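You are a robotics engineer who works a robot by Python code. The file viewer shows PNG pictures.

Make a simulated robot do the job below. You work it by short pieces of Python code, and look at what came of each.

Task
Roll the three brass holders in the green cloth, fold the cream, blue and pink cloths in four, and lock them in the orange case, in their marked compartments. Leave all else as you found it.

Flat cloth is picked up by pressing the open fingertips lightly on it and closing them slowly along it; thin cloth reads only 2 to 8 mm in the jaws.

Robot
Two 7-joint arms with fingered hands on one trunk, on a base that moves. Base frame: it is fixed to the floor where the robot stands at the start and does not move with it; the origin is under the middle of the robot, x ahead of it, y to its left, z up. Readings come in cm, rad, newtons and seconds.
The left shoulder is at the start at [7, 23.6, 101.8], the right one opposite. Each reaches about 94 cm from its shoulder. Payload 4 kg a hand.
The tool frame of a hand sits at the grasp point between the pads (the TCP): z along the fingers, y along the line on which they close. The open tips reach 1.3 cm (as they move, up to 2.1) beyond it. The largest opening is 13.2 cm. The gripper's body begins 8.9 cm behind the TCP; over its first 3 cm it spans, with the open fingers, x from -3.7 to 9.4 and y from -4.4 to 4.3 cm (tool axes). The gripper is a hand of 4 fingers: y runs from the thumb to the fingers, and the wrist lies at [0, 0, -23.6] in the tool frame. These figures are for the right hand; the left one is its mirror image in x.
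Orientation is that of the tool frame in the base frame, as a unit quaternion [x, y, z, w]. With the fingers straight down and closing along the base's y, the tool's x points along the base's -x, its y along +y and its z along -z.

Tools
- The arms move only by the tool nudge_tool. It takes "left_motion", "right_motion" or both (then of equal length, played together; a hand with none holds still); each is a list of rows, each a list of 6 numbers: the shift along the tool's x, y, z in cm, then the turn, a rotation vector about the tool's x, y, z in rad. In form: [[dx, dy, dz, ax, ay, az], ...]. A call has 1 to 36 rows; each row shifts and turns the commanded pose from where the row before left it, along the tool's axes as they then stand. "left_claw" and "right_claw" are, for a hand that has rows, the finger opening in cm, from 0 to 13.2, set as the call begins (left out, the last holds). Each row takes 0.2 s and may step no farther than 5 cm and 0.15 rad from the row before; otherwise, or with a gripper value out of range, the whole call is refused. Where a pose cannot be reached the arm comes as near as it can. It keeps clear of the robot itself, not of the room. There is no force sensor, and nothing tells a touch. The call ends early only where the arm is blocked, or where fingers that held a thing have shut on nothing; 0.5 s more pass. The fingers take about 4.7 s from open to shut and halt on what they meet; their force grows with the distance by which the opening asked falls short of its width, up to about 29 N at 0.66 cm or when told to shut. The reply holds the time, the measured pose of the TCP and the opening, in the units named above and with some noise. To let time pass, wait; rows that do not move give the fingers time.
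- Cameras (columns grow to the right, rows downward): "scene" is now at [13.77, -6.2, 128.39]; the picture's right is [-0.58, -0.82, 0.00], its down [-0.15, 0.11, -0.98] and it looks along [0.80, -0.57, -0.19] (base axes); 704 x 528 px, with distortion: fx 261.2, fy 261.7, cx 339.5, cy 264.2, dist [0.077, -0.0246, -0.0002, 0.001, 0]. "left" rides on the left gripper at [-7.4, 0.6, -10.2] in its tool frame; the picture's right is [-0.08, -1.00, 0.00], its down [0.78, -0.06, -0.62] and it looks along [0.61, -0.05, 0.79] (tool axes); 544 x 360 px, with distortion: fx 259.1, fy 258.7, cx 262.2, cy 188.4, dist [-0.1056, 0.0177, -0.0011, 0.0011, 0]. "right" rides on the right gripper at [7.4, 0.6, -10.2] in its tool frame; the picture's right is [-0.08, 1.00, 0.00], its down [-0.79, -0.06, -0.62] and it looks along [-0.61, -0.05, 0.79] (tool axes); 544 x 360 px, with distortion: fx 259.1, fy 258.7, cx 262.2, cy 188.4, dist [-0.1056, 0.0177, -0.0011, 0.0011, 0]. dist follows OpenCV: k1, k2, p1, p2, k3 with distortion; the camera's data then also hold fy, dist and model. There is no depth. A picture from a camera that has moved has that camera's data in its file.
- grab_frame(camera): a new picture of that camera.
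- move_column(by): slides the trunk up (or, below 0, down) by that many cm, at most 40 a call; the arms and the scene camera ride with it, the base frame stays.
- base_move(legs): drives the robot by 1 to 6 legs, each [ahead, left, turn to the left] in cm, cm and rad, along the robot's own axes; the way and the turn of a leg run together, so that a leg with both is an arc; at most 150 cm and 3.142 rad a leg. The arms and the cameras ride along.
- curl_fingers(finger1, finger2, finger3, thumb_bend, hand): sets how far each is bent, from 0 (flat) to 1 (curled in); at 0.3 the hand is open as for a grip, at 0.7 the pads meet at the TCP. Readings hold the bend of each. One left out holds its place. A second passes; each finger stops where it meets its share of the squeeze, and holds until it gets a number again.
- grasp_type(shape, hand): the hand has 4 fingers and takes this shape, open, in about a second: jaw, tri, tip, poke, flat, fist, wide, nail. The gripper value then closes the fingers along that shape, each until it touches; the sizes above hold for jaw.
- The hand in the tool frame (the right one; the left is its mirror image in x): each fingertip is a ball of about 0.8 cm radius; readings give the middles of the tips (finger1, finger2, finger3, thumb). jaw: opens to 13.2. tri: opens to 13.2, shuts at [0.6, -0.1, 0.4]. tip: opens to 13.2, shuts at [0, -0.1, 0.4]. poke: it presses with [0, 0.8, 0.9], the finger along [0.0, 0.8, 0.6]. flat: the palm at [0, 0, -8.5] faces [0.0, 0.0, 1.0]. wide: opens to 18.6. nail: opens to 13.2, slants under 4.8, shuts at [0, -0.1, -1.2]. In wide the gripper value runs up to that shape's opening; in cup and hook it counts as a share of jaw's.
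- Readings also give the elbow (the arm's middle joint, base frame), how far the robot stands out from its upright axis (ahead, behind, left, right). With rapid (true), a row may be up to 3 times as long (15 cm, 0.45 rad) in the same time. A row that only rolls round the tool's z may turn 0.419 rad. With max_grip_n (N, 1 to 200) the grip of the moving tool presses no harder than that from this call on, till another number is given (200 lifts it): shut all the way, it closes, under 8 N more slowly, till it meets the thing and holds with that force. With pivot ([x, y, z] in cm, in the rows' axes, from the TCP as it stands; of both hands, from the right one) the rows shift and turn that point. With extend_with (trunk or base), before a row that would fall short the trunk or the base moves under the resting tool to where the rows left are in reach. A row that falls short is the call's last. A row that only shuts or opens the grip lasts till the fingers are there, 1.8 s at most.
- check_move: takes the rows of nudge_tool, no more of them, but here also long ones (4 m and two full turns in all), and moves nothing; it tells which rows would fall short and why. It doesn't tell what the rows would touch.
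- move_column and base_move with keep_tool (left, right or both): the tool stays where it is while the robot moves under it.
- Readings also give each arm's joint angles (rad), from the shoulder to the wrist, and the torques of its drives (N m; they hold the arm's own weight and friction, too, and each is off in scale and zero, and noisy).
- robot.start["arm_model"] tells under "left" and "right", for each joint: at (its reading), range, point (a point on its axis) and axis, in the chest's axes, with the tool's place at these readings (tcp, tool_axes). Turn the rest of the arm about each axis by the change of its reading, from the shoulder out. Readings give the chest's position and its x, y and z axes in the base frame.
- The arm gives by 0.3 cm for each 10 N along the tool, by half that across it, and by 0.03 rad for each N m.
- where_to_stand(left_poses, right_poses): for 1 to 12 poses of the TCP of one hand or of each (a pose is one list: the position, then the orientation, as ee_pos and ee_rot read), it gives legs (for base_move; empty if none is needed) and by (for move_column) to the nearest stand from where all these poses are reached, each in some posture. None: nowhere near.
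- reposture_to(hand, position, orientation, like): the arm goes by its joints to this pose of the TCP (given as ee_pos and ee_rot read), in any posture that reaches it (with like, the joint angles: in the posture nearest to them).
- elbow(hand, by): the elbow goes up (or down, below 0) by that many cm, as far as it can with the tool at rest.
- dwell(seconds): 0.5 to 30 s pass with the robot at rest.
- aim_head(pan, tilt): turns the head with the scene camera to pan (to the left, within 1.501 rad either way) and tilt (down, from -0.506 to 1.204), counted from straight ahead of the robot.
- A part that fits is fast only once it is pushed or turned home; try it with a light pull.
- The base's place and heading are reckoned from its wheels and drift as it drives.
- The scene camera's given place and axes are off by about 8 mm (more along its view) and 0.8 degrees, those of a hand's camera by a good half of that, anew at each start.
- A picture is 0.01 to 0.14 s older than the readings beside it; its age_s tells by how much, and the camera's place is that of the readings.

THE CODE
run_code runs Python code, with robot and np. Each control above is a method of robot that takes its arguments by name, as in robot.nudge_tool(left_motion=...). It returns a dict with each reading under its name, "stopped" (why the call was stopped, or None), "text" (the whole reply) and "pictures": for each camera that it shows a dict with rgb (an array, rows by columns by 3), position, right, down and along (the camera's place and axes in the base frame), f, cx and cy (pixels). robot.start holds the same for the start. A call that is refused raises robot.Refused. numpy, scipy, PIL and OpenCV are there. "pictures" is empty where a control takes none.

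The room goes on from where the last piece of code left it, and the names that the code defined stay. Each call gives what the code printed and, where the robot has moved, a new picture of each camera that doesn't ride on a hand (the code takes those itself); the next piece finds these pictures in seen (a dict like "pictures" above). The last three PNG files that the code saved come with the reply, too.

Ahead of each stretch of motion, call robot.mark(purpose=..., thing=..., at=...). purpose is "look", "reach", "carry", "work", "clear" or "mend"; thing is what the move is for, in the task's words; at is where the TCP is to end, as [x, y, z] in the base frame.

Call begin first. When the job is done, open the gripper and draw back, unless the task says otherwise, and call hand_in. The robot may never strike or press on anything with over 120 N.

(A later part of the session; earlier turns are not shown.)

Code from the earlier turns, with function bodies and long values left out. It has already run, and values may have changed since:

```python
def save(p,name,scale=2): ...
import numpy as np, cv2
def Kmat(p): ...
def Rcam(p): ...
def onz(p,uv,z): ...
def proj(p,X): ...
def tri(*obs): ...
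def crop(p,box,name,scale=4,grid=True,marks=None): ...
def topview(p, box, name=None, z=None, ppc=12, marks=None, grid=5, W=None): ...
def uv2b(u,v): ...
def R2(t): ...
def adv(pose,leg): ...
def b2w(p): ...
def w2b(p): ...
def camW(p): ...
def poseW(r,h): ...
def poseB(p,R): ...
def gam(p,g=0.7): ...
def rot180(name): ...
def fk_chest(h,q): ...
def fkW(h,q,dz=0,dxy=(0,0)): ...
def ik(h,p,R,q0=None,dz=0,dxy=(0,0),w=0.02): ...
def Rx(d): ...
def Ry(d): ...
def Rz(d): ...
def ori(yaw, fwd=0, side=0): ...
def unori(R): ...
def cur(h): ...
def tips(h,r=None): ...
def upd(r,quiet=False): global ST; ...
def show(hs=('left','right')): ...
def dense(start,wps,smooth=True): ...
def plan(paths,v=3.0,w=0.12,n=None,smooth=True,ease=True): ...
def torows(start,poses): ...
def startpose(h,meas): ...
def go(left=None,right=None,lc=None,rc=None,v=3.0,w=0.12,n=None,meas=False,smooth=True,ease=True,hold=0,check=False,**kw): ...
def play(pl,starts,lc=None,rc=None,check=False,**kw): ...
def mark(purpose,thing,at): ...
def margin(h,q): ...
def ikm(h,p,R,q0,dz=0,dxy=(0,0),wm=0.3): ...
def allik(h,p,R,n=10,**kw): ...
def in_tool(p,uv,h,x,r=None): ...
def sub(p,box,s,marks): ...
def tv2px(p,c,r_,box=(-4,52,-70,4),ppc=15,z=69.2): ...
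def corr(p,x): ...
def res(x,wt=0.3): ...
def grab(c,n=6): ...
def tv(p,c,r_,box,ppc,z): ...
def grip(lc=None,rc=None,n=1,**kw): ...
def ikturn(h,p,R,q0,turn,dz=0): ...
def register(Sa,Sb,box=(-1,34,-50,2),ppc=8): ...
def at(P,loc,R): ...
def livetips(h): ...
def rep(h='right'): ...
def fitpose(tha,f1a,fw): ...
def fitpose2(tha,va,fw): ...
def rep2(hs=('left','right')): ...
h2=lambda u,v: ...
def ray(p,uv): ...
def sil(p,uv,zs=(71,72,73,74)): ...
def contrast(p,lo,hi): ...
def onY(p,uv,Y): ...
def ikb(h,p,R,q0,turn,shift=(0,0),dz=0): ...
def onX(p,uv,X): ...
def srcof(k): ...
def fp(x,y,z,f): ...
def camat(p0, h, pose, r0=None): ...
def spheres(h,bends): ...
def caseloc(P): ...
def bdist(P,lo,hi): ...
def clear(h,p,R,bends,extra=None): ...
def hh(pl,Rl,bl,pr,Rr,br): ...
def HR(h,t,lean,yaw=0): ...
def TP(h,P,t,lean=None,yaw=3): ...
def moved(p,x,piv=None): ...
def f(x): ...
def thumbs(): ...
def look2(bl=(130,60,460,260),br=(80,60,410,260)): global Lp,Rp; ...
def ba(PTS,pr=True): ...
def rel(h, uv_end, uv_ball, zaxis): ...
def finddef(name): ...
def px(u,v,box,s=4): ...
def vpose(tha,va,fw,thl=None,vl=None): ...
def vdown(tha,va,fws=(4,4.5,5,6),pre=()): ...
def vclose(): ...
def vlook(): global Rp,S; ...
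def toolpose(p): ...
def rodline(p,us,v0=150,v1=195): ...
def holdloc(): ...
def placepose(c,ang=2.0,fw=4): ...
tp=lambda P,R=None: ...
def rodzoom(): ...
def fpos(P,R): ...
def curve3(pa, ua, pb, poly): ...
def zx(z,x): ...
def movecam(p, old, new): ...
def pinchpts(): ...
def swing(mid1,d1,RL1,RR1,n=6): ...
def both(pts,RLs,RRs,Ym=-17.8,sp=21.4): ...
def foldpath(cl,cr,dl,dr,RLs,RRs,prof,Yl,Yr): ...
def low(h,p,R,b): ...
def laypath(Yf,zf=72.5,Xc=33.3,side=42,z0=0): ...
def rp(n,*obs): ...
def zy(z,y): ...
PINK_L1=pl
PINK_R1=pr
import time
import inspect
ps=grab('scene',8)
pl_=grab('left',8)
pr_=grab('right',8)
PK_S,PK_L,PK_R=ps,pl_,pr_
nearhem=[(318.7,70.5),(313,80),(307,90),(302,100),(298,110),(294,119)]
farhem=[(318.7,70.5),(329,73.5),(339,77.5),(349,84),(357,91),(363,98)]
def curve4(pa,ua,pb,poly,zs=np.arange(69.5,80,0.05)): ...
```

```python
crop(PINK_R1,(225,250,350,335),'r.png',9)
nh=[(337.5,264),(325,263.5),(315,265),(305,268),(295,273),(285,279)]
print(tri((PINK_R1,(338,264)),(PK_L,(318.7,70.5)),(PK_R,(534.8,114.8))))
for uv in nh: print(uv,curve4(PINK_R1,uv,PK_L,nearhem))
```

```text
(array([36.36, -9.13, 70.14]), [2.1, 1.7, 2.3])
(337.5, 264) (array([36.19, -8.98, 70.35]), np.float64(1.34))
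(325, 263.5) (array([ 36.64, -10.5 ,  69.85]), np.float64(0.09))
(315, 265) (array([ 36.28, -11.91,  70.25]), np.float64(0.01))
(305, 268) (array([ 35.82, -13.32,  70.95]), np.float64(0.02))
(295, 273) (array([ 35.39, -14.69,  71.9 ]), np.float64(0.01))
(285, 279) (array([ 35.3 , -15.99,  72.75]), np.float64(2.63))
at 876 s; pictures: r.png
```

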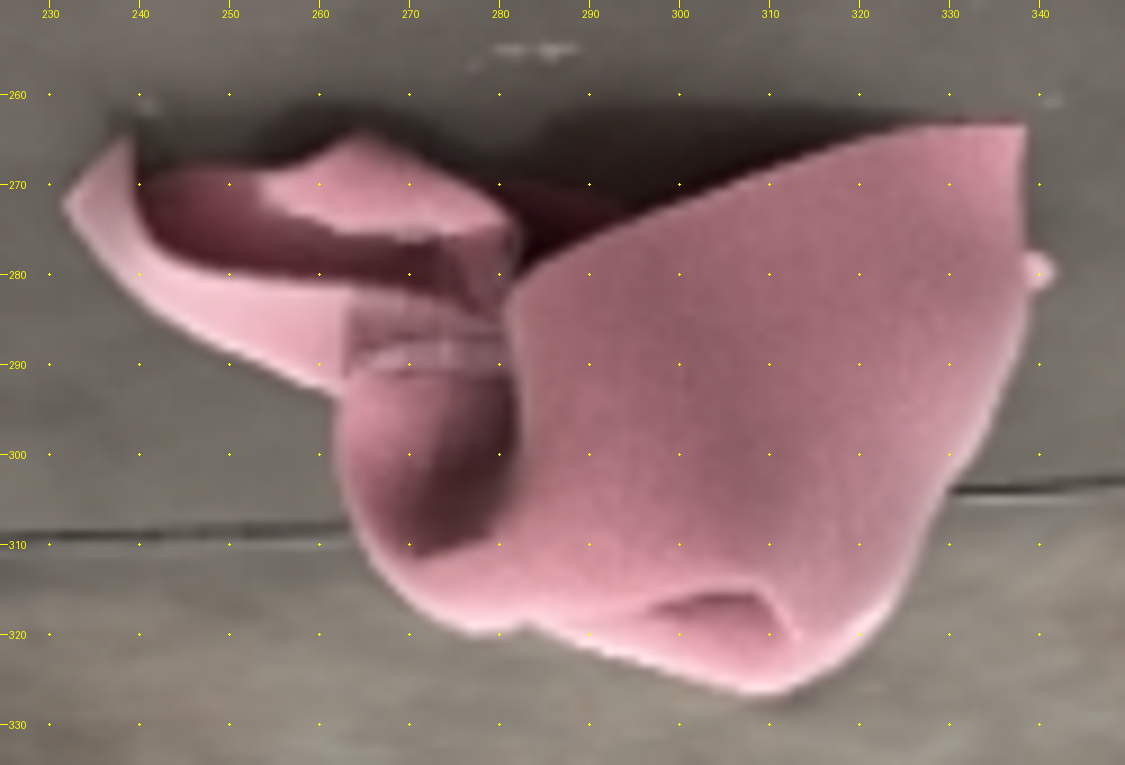

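```python
def Rhem(yawoff,roll,t):
    # pointing -Y turned by yawoff toward +X ; hem slope roll ; t from down
    h=np.array([np.cos(np.radians(roll)),0,np.sin(np.radians(roll))]); dn=np.array([h[2],0,-h[0]])
    z=np.cos(np.radians(t))*dn+np.sin(np.radians(t))*np.array([0,-1,0]); y=np.cross(z,h)
    return Rz(yawoff)@np.column_stack([h,y,z])
bl=[0.52,0.52,0.52,0.53]
sp,nm=spheres('left',bl); TH=[s for s,n in zip(sp,nm) if n=='f4.2'][-1][:3]; F2=[s for s,n in zip(sp,nm) if n=='f2.2'][-1][:3]
print(TH,F2)
for yo,ro,t in [(20,15,55),(25,15,55),(25,20,60),(30,10,55)]:
    R=Rhem(yo,ro,t); th=np.array([40.3,-10.3,71.3]); p=th-R@TH
    pre=p-R[:,2]*np.array([1,1,0])/np.linalg.norm(R[:2,2])*5+[0,0,1]
    r=go(left=[(pre,R),(p,R)],check=True)
    print(yo,ro,t,np.round(unori(R)),np.round(p,1),np.round(p+R@F2,1),low('left',p,R,bl),r['text'][:150])
for uv in [(339,77),(347,71),(357,66),(359,78),(359,85)]: print(uv,np.round(onz(PK_L,uv,70.3),1))
```

```text
[ 0.   -3.67  0.4 ] [0.   3.76 0.5 ]
17 rows: every row is in reach
left fingertips at the last pose, as now bent (base frame): [[70.3, -8.1, 76.6], [70.5, -5.9, 77.1], [70.5, -3.7, 77.7], [66.1, -4.0, 71.2]]
20 15 55 [180.  25. -52.] [ 40.1 -12.3  74.4] [ 40.3 -14.9  77.1] (70.32, 'f4.1') every row is in reach
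left fingertips at the last pose, as now bent (base frame): [[70.3, -8.1, 76.6], [70.5, -5.9, 77.1], [70.5, -3.7, 77.7], [66.1, 
18 rows: every row is in reach
left fingertips at the last pose, as now bent (base frame): [[70.6, -7.8, 76.6], [70.7, -5.5, 77.1], [70.5, -3.3, 77.7], [66.1, -4.0, 71.2]]
25 15 55 [-177.   29.  -51.] [ 40.3 -12.3  74.4] [ 40.7 -14.9  77.1] (70.32, 'f4.1') every row is in reach
left fingertips at the last pose, as now bent (base frame): [[70.6, -7.8, 76.6], [70.7, -5.5, 77.1], [70.5, -3.3, 77.7], [66.1, 
17 rows: every row is in reach
left fingertips at the last pose, as now bent (base frame): [[70.1, -8.3, 76.6], [70.1, -6.1, 77.4], [70.0, -4.0, 78.1], [66.1, -4.0, 71.2]]
25 20 60 [176.  31. -57.] [ 39.9 -12.1  74.5] [ 39.9 -14.7  77.3] (70.15, 'f4.1') every row is in reach
left fingertips at the last pose, as now bent (base frame): [[70.1, -8.3, 76.6], [70.1, -6.1, 77.4], [70.0, -4.0, 78.1], [66.1, 
19 rows: every row is in reach
left fingertips at the last pose, as now bent (base frame): [[70.9, -6.9, 76.9], [70.7, -4.6, 77.2], [70.3, -2.4, 77.6], [66.0, -4.0, 71.2]]
30 10 55 [-169.   30.  -49.] [ 40.7 -12.1  74.5] [ 41.6 -14.6  77.2] (70.32, 'f4.1') every row is in reach
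left fingertips at the last pose, as now bent (base frame): [[70.9, -6.9, 76.9], [70.7, -4.6, 77.2], [70.3, -2.4, 77.6], [66.0, 
(339, 77) [ 39.3 -10.1  70.3]
(347, 71) [39.8 -9.  70.3]
(357, 66) [40.6 -8.1 70.3]
(359, 78) [ 42.  -10.   70.3]
(359, 85) [ 42.7 -11.3  70.3]
at 876 s; pictures: scene
```

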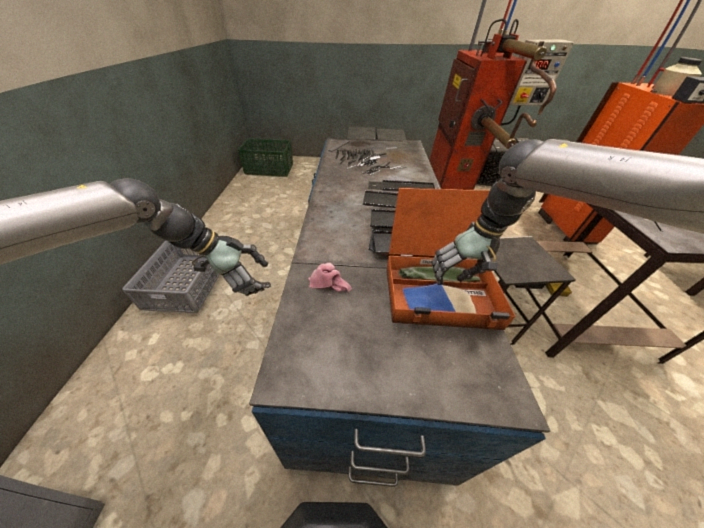

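```python
RP=Rhem(20,15,55)
bl=[0.57,0.57,0.57,0.58]
sp,nm=spheres('left',bl); TH=[s for s,n in zip(sp,nm) if n=='f4.2'][-1][:3]; print(TH)
pre=np.array([39.2,-5.5,72.6])-RP@TH
mid=np.array([33,-3,82.]); 
from scipy.spatial.transform import Rotation as Rot, Slerp
def slerp(Ra,Rb,t): return Slerp([0,1],Rot.from_matrix([Ra,Rb]))(t).as_matrix()
path=[(mid,slerp(ori(90,12,-35),RP,0.6),2.0),(pre,RP,1.3)]
print(pre,low('left',pre,RP,bl))
r=go(left=path,check=True); assert 'every row' in r['text']
mark('reach','pink cloth',pre)
r=go(left=path,lc=4.2); rep2()
time.sleep(0.5)
ps=grab('scene',6); pl_=grab('left',4)
save(pl_,'l.png',2); crop(ps,(280,240,360,300),'s.png',12)
```

```text
[ 0.  -2.8  0.4]
[39.02 -6.92 75.04] (71.38, 'f4.1')
18 rows: every row is in reach
left fingertips at the last pose, as now bent (base frame): [[65.0, -7.0, 77.2], [65.2, -4.7, 77.8], [65.2, -2.5, 78.3], [60.7, -2.8, 71.8]]
left cmd z 75.04 meas [39.09 -6.86 75.1 ] [179.8  24.9 -52.4] w 4.19 tau [24.86, 1.84, 7.34, 1.89, 1.15, 0.73, 0.02] tips z [76.49 77.04 77.77 72.45]
right cmd z 86.00 meas [ 29.99 -49.96  86.08] [2.3 0.1 7.6] w 4.86 tau [22.14, -2.75, 7.5, -2.47, 0.22, 0.13, -0.1] tips z [86.07 86.15 86.24 85.54]
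at 881 s; pictures: scene, l.png, s.png
```

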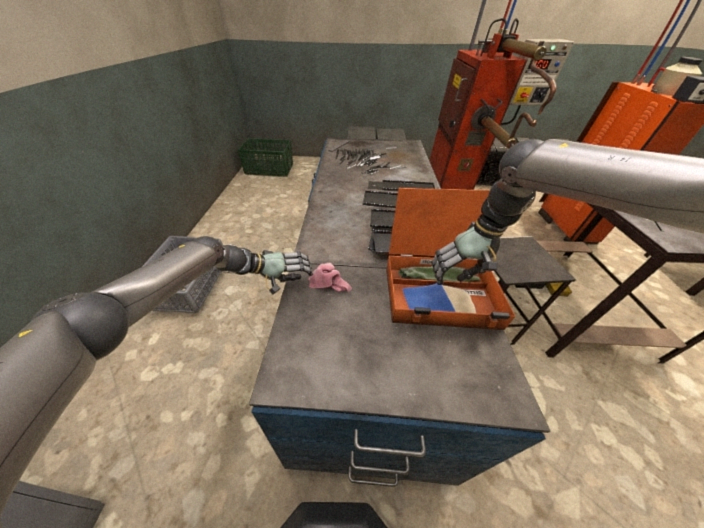

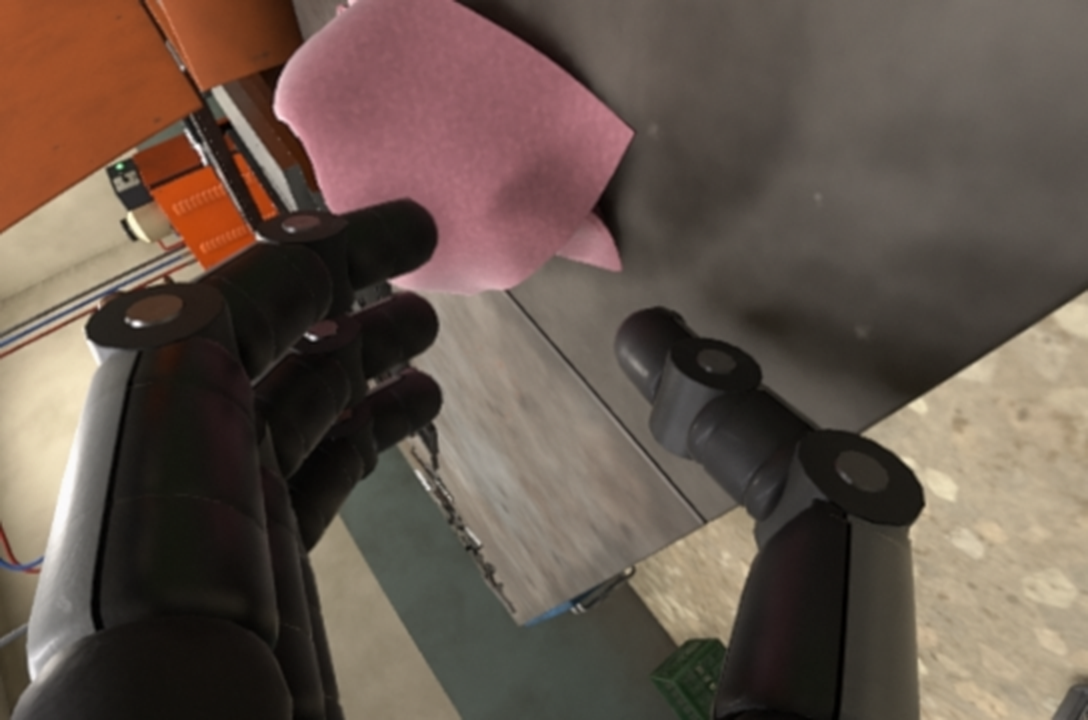

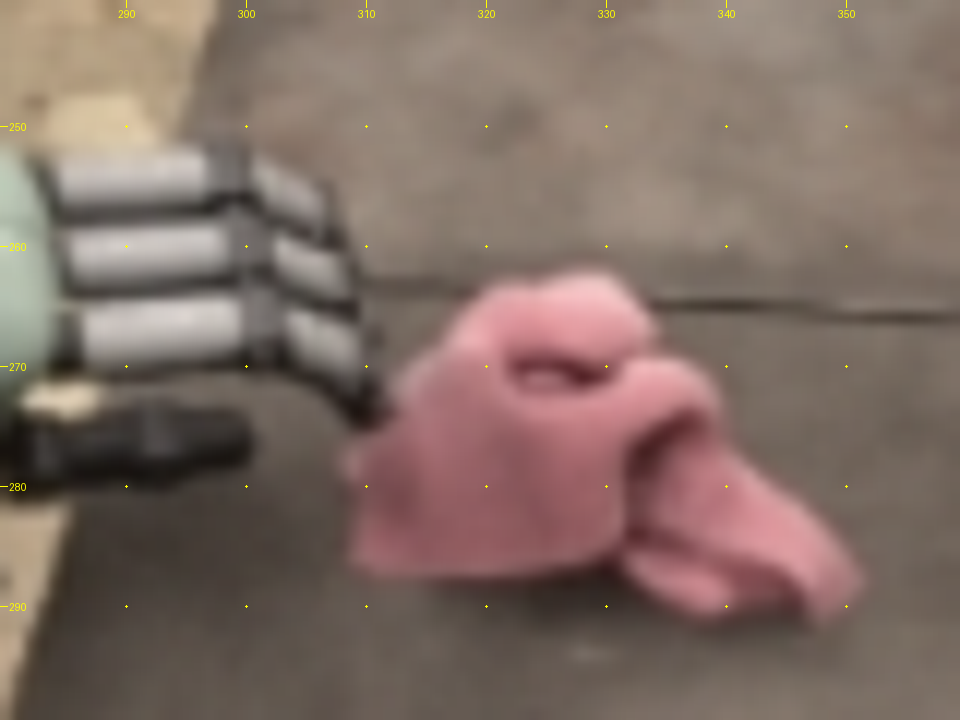

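```python
PK_L2=pl_
crop(pl_,(230,50,340,160),'l.png',9)
print('A',tri((pl_,(317,66)),(PK_L,(318.7,70.5)),(PINK_R1,(338.3,263.5))),tri((pl_,(317,66)),(PK_L,(318.7,70.5))))
print('B',tri((pl_,(310.5,135.5)),(PK_L,(357,66)),(PINK_R1,(341.5,279.5))),tri((pl_,(310.5,135.5)),(PK_L,(357,66))))
hemL2=[(317,66),(307,85),(296,105),(287,117),(278,128),(268,138),(256,144)]
hemR1=[(338.3,263.5),(338,272),(338.5,281),(338,288),(335,295),(331,302),(328,308)]
for uv in hemL2: print(uv,curve4(pl_,uv,PINK_R1,hemR1),curve4(pl_,uv,ps,[(309,286.5),(309.5,283),(310,280),(311,276),(313,271.5)]))
```

```text
A (array([36.18, -8.95, 70.5 ]), [3.1, 0.4, 1.5]) (array([36.27, -9.02, 70.53]), [1.0, 0.4])
B (array([40.43, -7.97, 70.4 ]), [3.4, 0.8, 2.0]) (array([40.63, -8.1 , 70.4 ]), [1.1, 0.6])
(317, 66) (array([36.22, -8.97, 70.65]), np.float64(0.2)) (array([36.18, -8.93, 70.7 ]), np.float64(0.02))
(307, 85) (array([37.16, -8.94, 71.05]), np.float64(0.04)) (array([37.16, -8.94, 71.05]), np.float64(0.02))
(296, 105) (array([38.16, -8.85, 71.6 ]), np.float64(0.2)) (array([38.35, -8.98, 71.45]), np.float64(0.07))
(287, 117) (array([38.9 , -8.92, 72.  ]), np.float64(0.06)) (array([39.11, -9.06, 71.85]), np.float64(0.01))
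(278, 128) (array([39.75, -9.09, 72.35]), np.float64(0.2)) (array([39.99, -9.24, 72.2 ]), np.float64(0.03))
(268, 138) (array([40.86, -9.48, 72.65]), np.float64(0.03)) (array([40.95, -9.53, 72.6 ]), np.float64(0.01))
(256, 144) (array([41.63, -9.96, 73.15]), np.float64(0.02)) (array([40.89, -9.52, 73.5 ]), np.float64(1.18))
at 881 s; pictures: l.png
```

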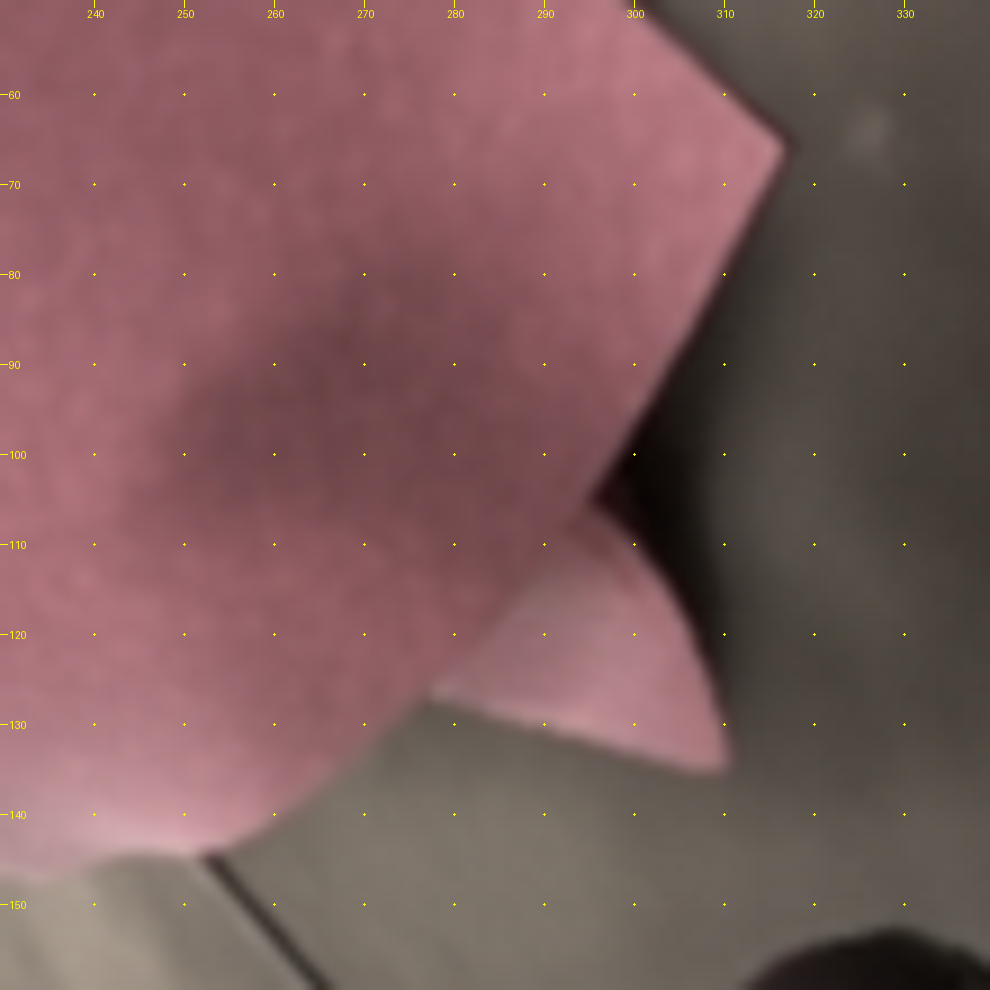

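```python
RP=Rhem(20,15,49)
thA=np.array([38.3,-7.6,71.15]); thB=np.array([38.5,-9.9,71.12])
pA=thA-RP@TH; pB=thB-RP@TH
print(pB,low('left',pB,RP,bl), [np.round(pB+RP@np.array([x,2.9,0.5]),1) for x in (-2.3,0,2.3)])
path=[(pA,RP,1.0),(pB,RP,0.6)]
r=go(left=path,check=True); assert 'every row' in r['text']
mark('reach','pink cloth',pB)
r=go(left=path); rep2()
time.sleep(0.5)
ps=grab('scene',6); pl_=grab('left',4)
save(pl_,'l.png',2); crop(ps,(280,240,360,300),'s.png',12)
```

```text
[ 38.45 -11.55  73.41] (70.11, 'f4.1') [array([ 36.7, -14.6,  74.6]), array([ 38.8, -13.9,  75.2]), array([ 40.9, -13.1,  75.8])]
8 rows: every row is in reach
left fingertips at the last pose, as now bent (base frame): [[68.7, -9.1, 74.7], [68.9, -6.8, 75.2], [69.0, -4.6, 75.9], [64.9, -5.4, 71.0]]
left cmd z 73.41 meas [ 38.54 -11.33  73.82] [-177.4   24.9  -45.5] w 4.06 tau [20.69, 0.47, 4.91, 1.3, 0.33, 0.18, 0.09] tips z [74.97 75.52 76.26 71.47]
right cmd z 86.00 meas [ 29.98 -49.97  86.13] [2.3 0.1 7.6] w 4.86 tau [21.76, -2.88, 7.67, -2.67, 0.24, 0.24, -0.12] tips z [86.12 86.2  86.29 85.59]
at 883 s; pictures: scene, l.png, s.png
```

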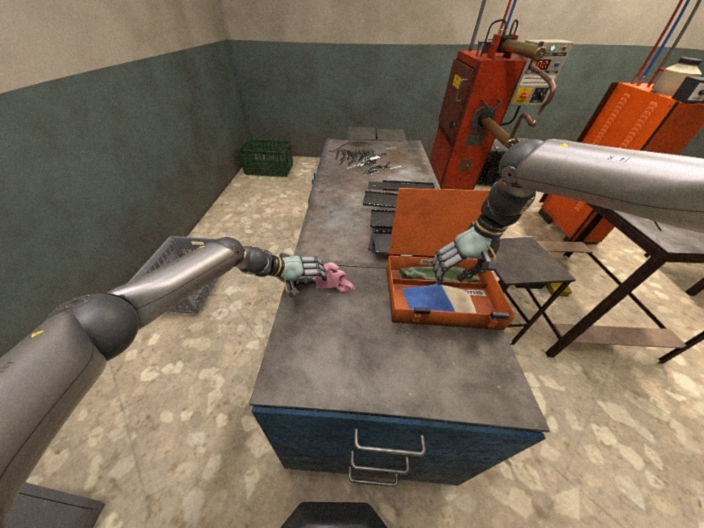

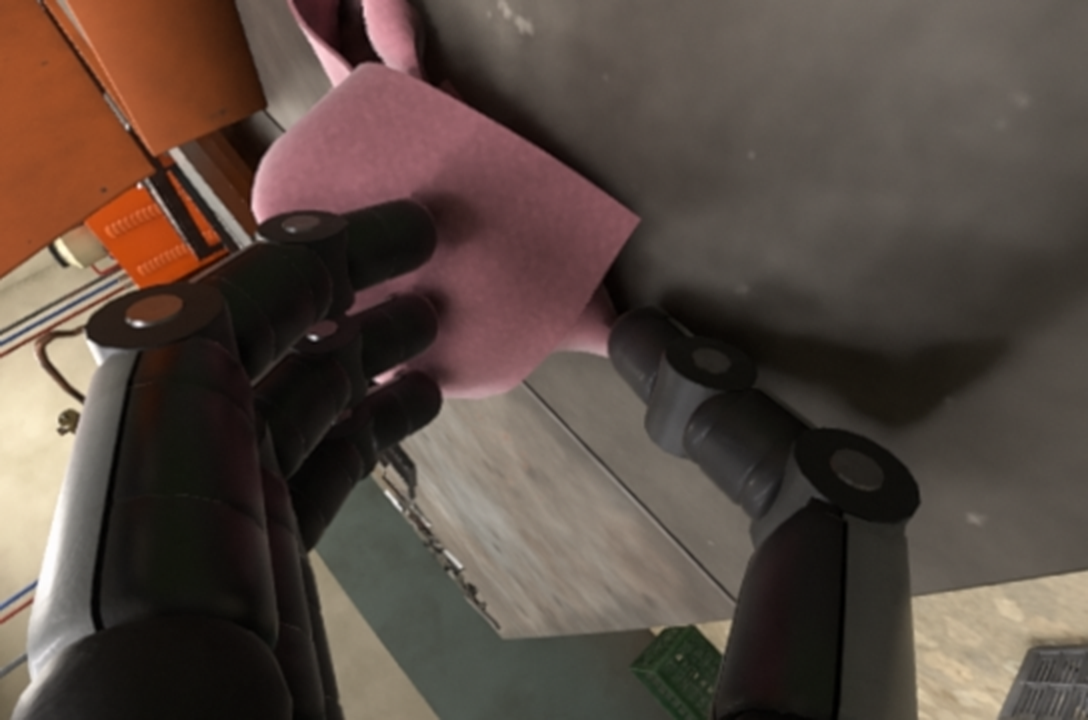

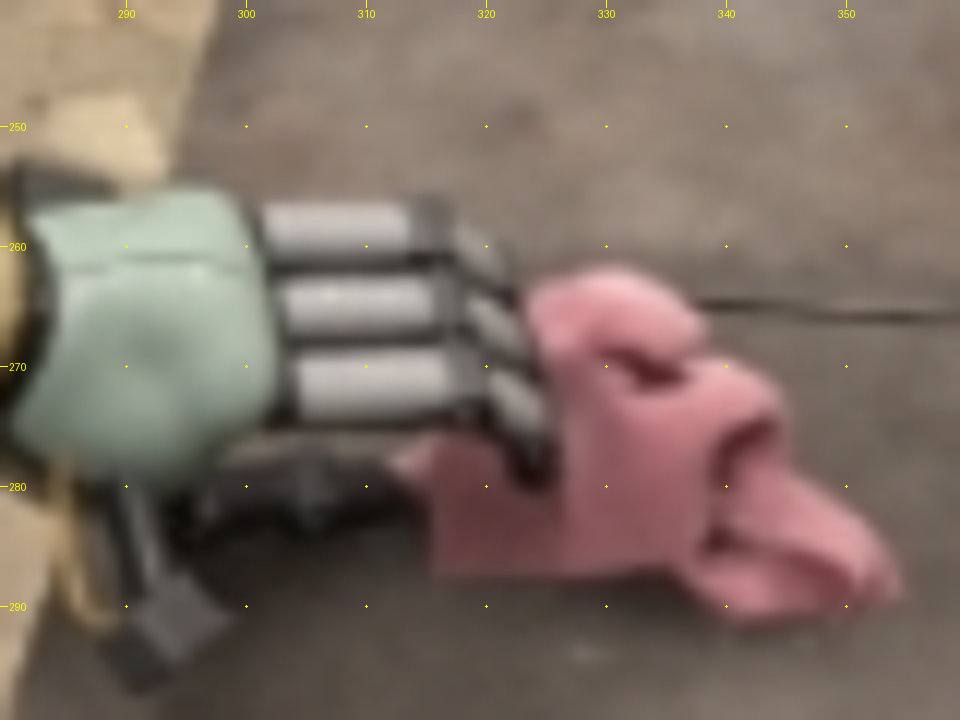

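```python
PK_L3=pl_
pr_=grab('right',6)
crop(pl_,(230,80,350,200),'l.png',8); crop(pr_,(440,90,544,195),'r.png',9)
print('A',tri((pl_,(320.5,109.5)),(ps,(315.5,287))))
hs=[(315.5,287),(315.3,283),(315.3,279),(315.7,276),(317,273)]
for uv in [(320.5,109.5),(311,126),(301,143),(290,159),(279,173)]: print(uv,curve4(pl_,uv,ps,hs))
print(np.round(livetips('left'),2) if callable(livetips) else '')
```

```text
A (array([ 35.75, -11.16,  71.05]), [0.4, 0.0])
(320.5, 109.5) (array([ 35.77, -11.17,  71.05]), np.float64(0.01))
(311, 126) (array([ 36.43, -11.06,  71.5 ]), np.float64(0.03))
(301, 143) (array([ 37.15, -10.94,  72.  ]), np.float64(0.01))
(290, 159) (array([ 37.88, -10.88,  72.55]), np.float64(0.06))
(279, 173) (array([ 38.68, -10.91,  73.05]), np.float64(0.05))
[[ 36.75 -14.57  74.7 ]
 [ 38.94 -13.82  75.2 ]
 [ 40.99 -13.03  75.9 ]
 [ 38.55  -9.73  71.2 ]]
at 883 s; pictures: scene, l.png, r.png
```

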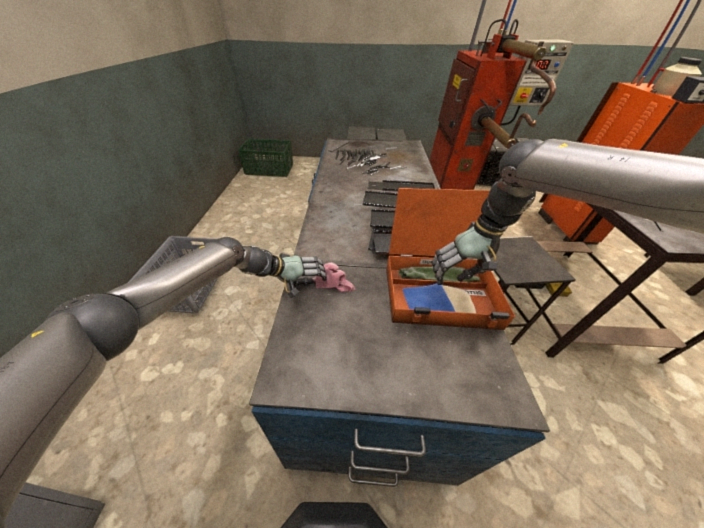

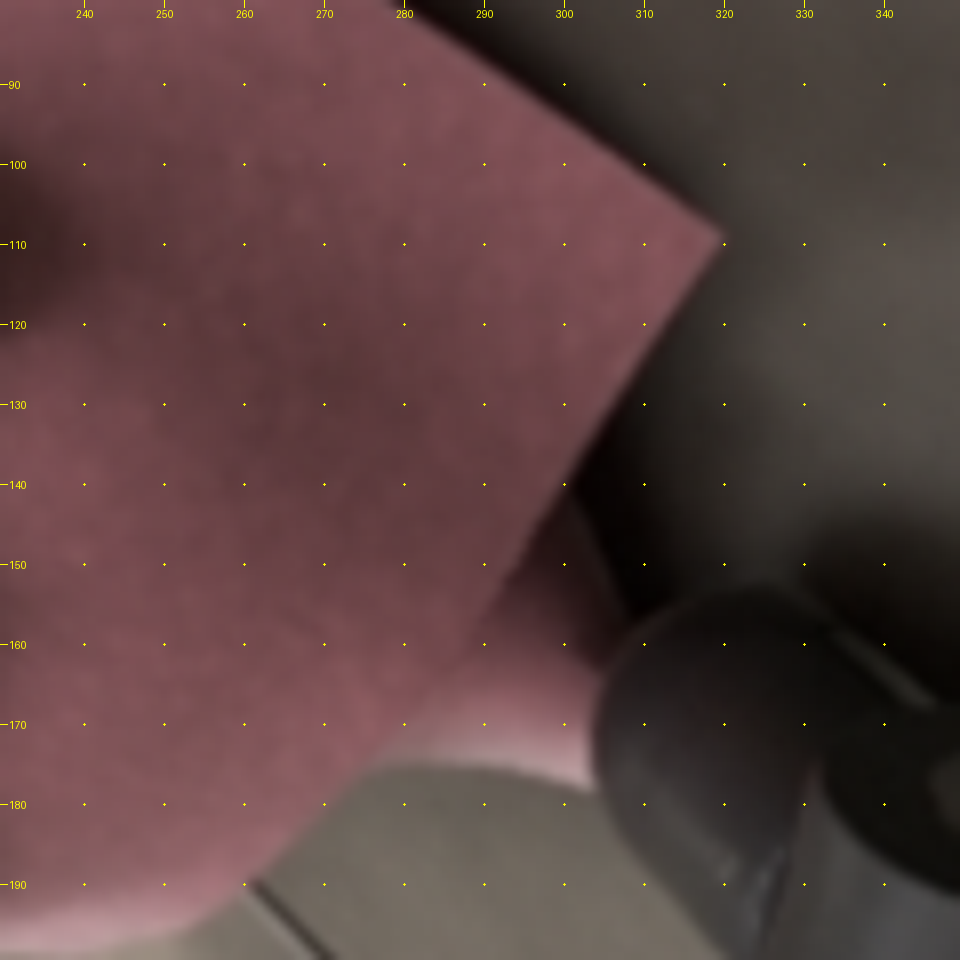

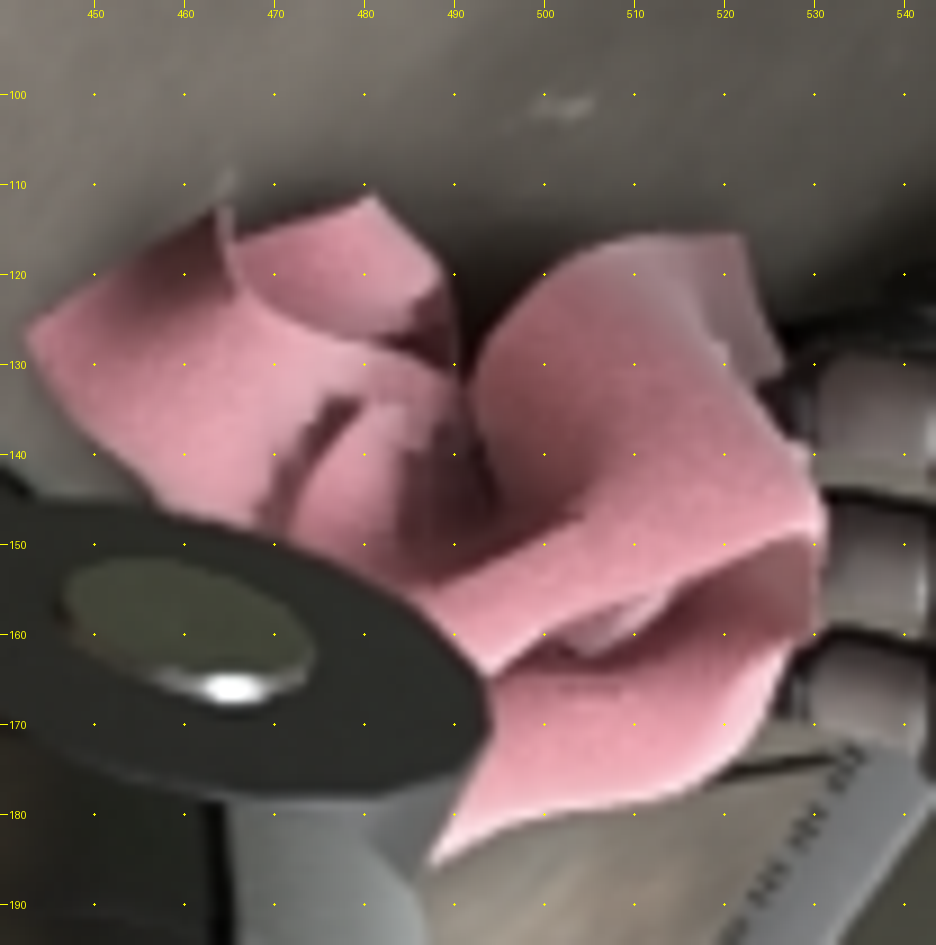

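```python
mark('mend','pink cloth',pB)
r=robot.curl_fingers(finger1=0.3,finger2=0.3,finger3=0.3,thumb_bend=0.58,hand='left'); upd(r)
RP=Rhem(20,15,45)
th=np.array([38.1,-9.9,71.4]); p=th-RP@TH
r=go(left=[(p,RP,0.4)]); rep2()
time.sleep(0.7)
ps=grab('scene',6); pl_=grab('left',4)
save(pl_,'l.png',2); crop(ps,(280,240,360,300),'s.png',12); print(np.round(livetips('left'),2))
```

```text
left cmd z 73.59 meas [ 38.24 -11.68  73.77] [-175.9   24.7  -41.6] w 7.68 tau [21.94, 1.07, 6.74, 1.11, 0.44, 0.31, 0.15] tips z [76.68 77.48 77.99 71.37]
right cmd z 86.00 meas [ 30.   -50.06  86.09] [2.3 0.1 7.6] w 4.86 tau [22.72, -1.86, 7.62, -2.2, 0.1, 0.17, -0.06] tips z [86.08 86.16 86.25 85.55]
[[ 36.9  -17.13  76.6 ]
 [ 38.98 -16.64  77.5 ]
 [ 41.05 -15.62  77.8 ]
 [ 38.16  -9.58  71.3 ]]
at 885 s; pictures: scene, l.png, s.png
```

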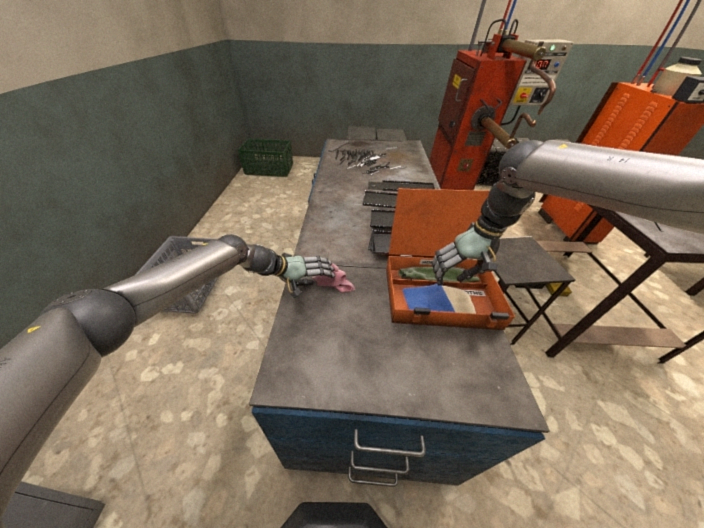

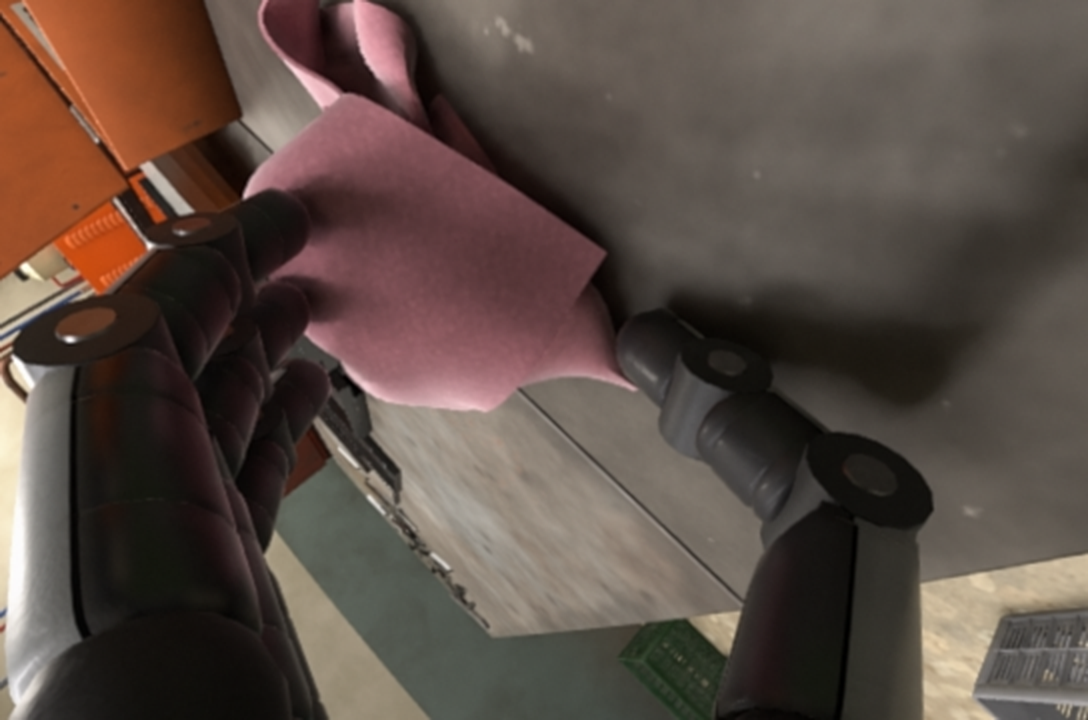

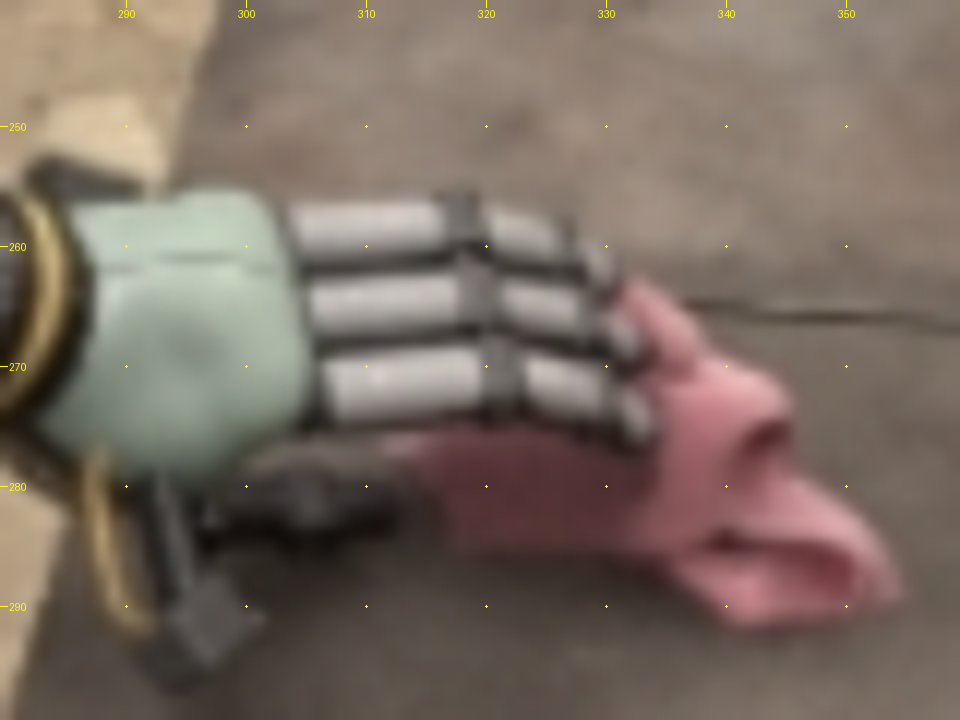

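```python
PK_L4=pl_
pr_=grab('right',6)
crop(pl_,(220,90,340,210),'l.png',8); crop(pr_,(440,90,544,195),'r.png',9)
print('A',tri((pl_,(303.5,126.5)),(ps,(317.3,285))))
hs=[(317.3,285),(316.8,281),(316.3,278),(316,275)]
for uv in [(303.5,126.5),(296,140),(287,152),(279,165)]: print(uv,curve4(pl_,uv,ps,hs))
print('B',onz(pl_,(317,195),70.4))
```

```text
A (array([ 36.55, -11.7 ,  71.37]), [0.5, 0.1])
(303.5, 126.5) (array([ 36.55, -11.69,  71.4 ]), np.float64(0.04))
(296, 140) (array([ 37.08, -11.58,  71.85]), np.float64(0.05))
(287, 152) (array([ 37.37, -11.48,  72.5 ]), np.float64(0.03))
(279, 165) (array([ 37.72, -11.33,  73.1 ]), np.float64(0.0))
B [41.64 -9.47 70.4 ]
at 885 s; pictures: l.png, r.png
```

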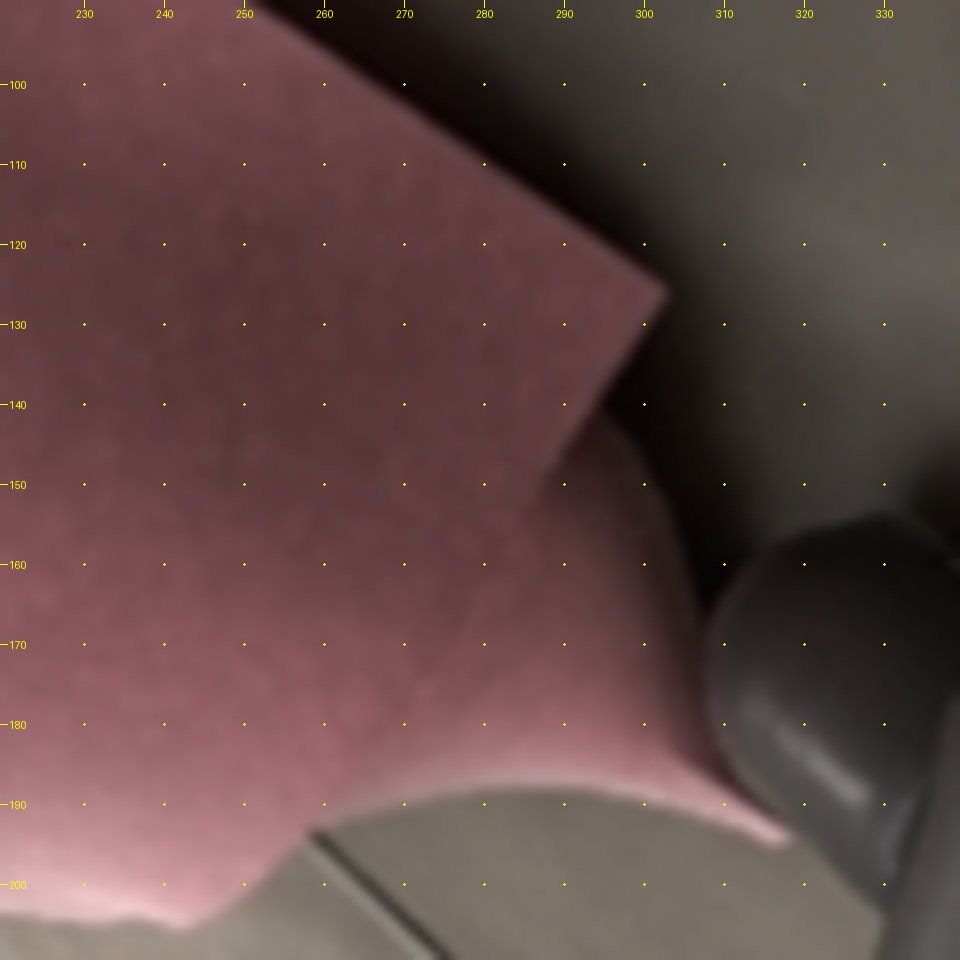

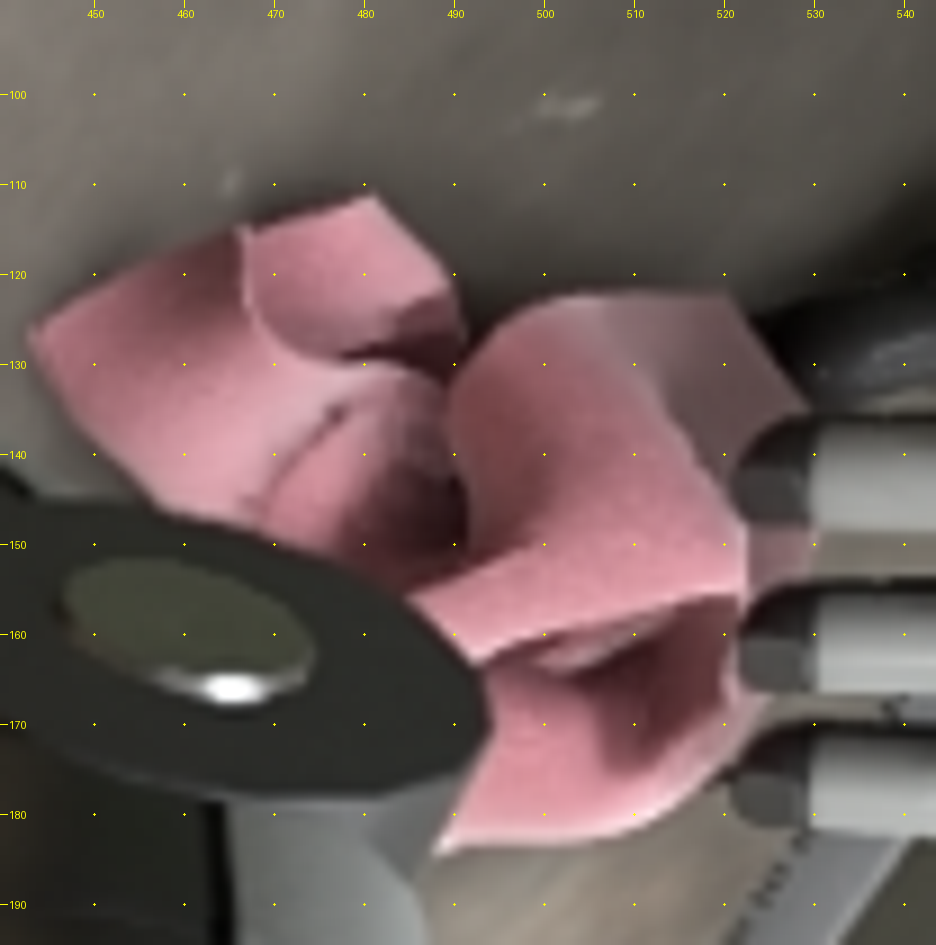

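```python
r=robot.curl_fingers(finger1=0.16,finger2=0.16,finger3=0.16,thumb_bend=0.58,hand='left'); upd(r)
R1=Rhem(20,15,46); R2=Rhem(20,18,54)
t1=np.array([38.1,-12.9,71.5]); t2=np.array([38.0,-13.1,73.3])
path=[(t1-R1@TH,R1,0.6),(t2-R2@TH,R2,0.6)]
r=go(left=path,check=True); assert 'every row' in r['text']
mark('reach','pink cloth',path[-1][0])
r=go(left=path); rep2()
time.sleep(0.7)
ps=grab('scene',6); pl_=grab('left',4)
save(pl_,'l.png',2); crop(ps,(280,240,360,300),'s.png',12); print(np.round(livetips('left'),2))
```

```text
10 rows: every row is in reach
left fingertips at the last pose, as now bent (base frame): [[73.5, -12.5, 80.8], [73.9, -10.6, 82.2], [73.9, -8.3, 82.6], [67.7, -7.3, 73.5]]
left cmd z 75.68 meas [ 37.77 -14.54  75.78] [177.8  26.9 -51.1] w 10.43 tau [23.61, 0.86, 8.99, 2.8, 1.62, 0.72, 0.01] tips z [82.05 82.77 83.44 73.5 ]
right cmd z 86.00 meas [ 30.01 -50.02  86.11] [2.3 0.1 7.6] w 4.86 tau [22.11, -2.61, 7.13, -2.6, 0.23, 0.18, -0.13] tips z [86.1  86.18 86.27 85.57]
[[ 35.38 -20.86  81.9 ]
 [ 37.43 -20.06  82.7 ]
 [ 39.48 -19.27  83.3 ]
 [ 38.   -12.93  73.4 ]]
at 889 s; pictures: scene, l.png, s.png
```

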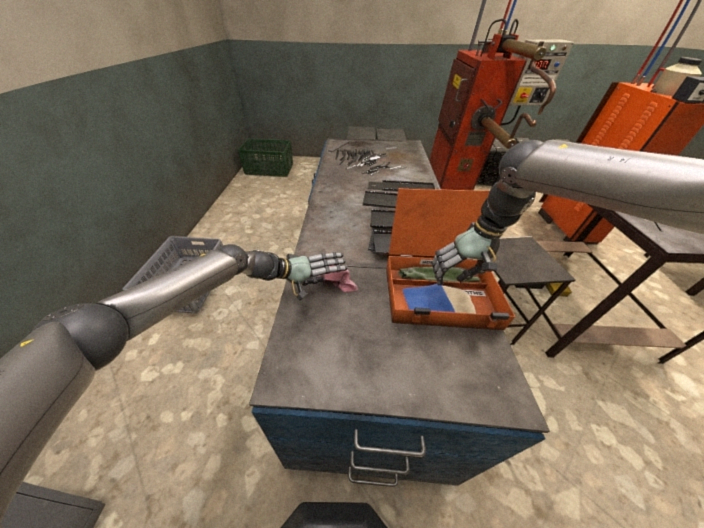

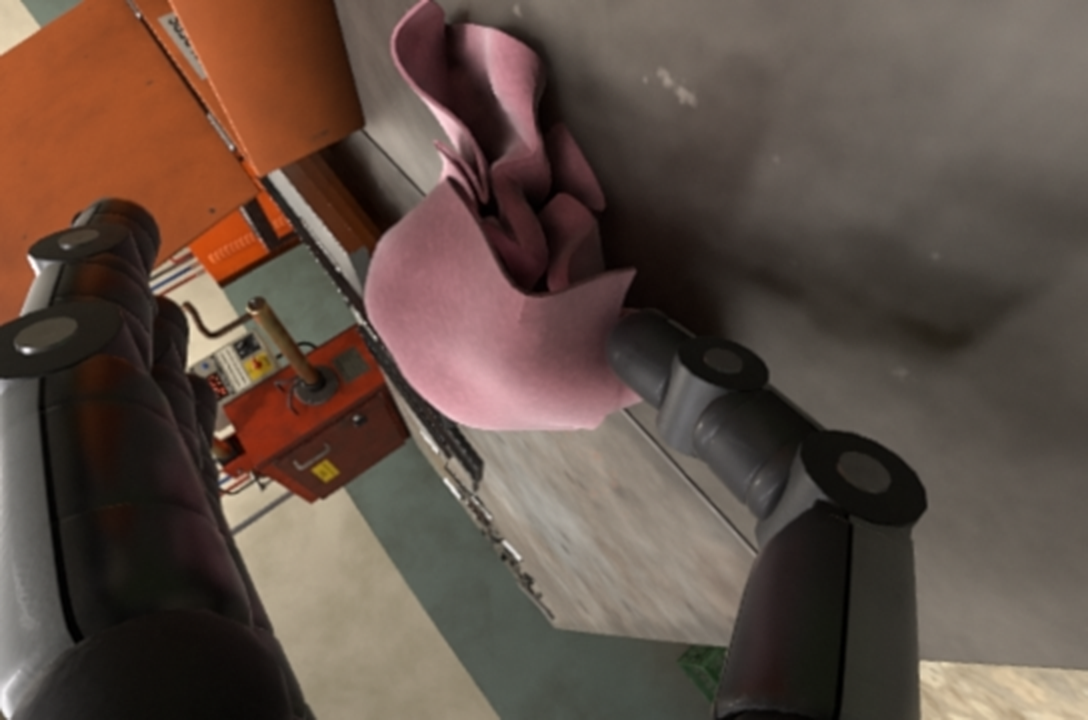

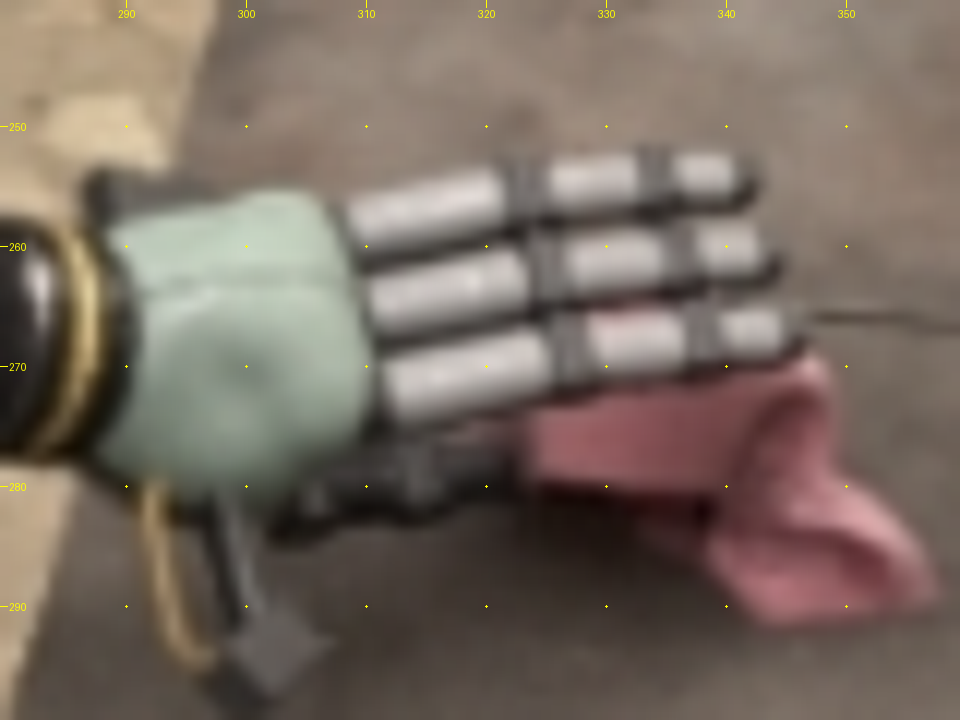

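```python
PK_L5=pl_
pr_=grab('right',6)
crop(gam(pl_) if False else pl_,(220,100,350,230),'l.png',8); crop(pr_,(430,90,544,195),'r.png',9)
print('A',tri((pl_,(317.5,134.5)),(ps,(323.5,280))))
hs=[(323.5,280),(328,280.3),(333,280.7),(339,281),(341,277)]
for uv in [(317.5,134.5),(300,137),(285,144),(270,147.5),(255,143),(243,122)]: print(uv,curve4(pl_,uv,ps,hs))
```

```text
A (array([ 36.68, -13.95,  73.27]), [9.0, 1.2])
(317.5, 134.5) (array([ 39.37, -15.37,  70.9 ]), np.float64(0.01))
(300, 137) (array([ 37.15, -14.82,  73.3 ]), np.float64(0.01))
(285, 144) (array([ 35.54, -14.16,  75.05]), np.float64(0.0))
(270, 147.5) (array([ 34.9 , -14.06,  75.95]), np.float64(0.5))
(255, 143) (array([ 34.27, -14.19,  76.55]), np.float64(0.3))
(243, 122) (array([ 34.38, -15.25,  76.3 ]), np.float64(0.02))
at 889 s; pictures: l.png, r.png
```

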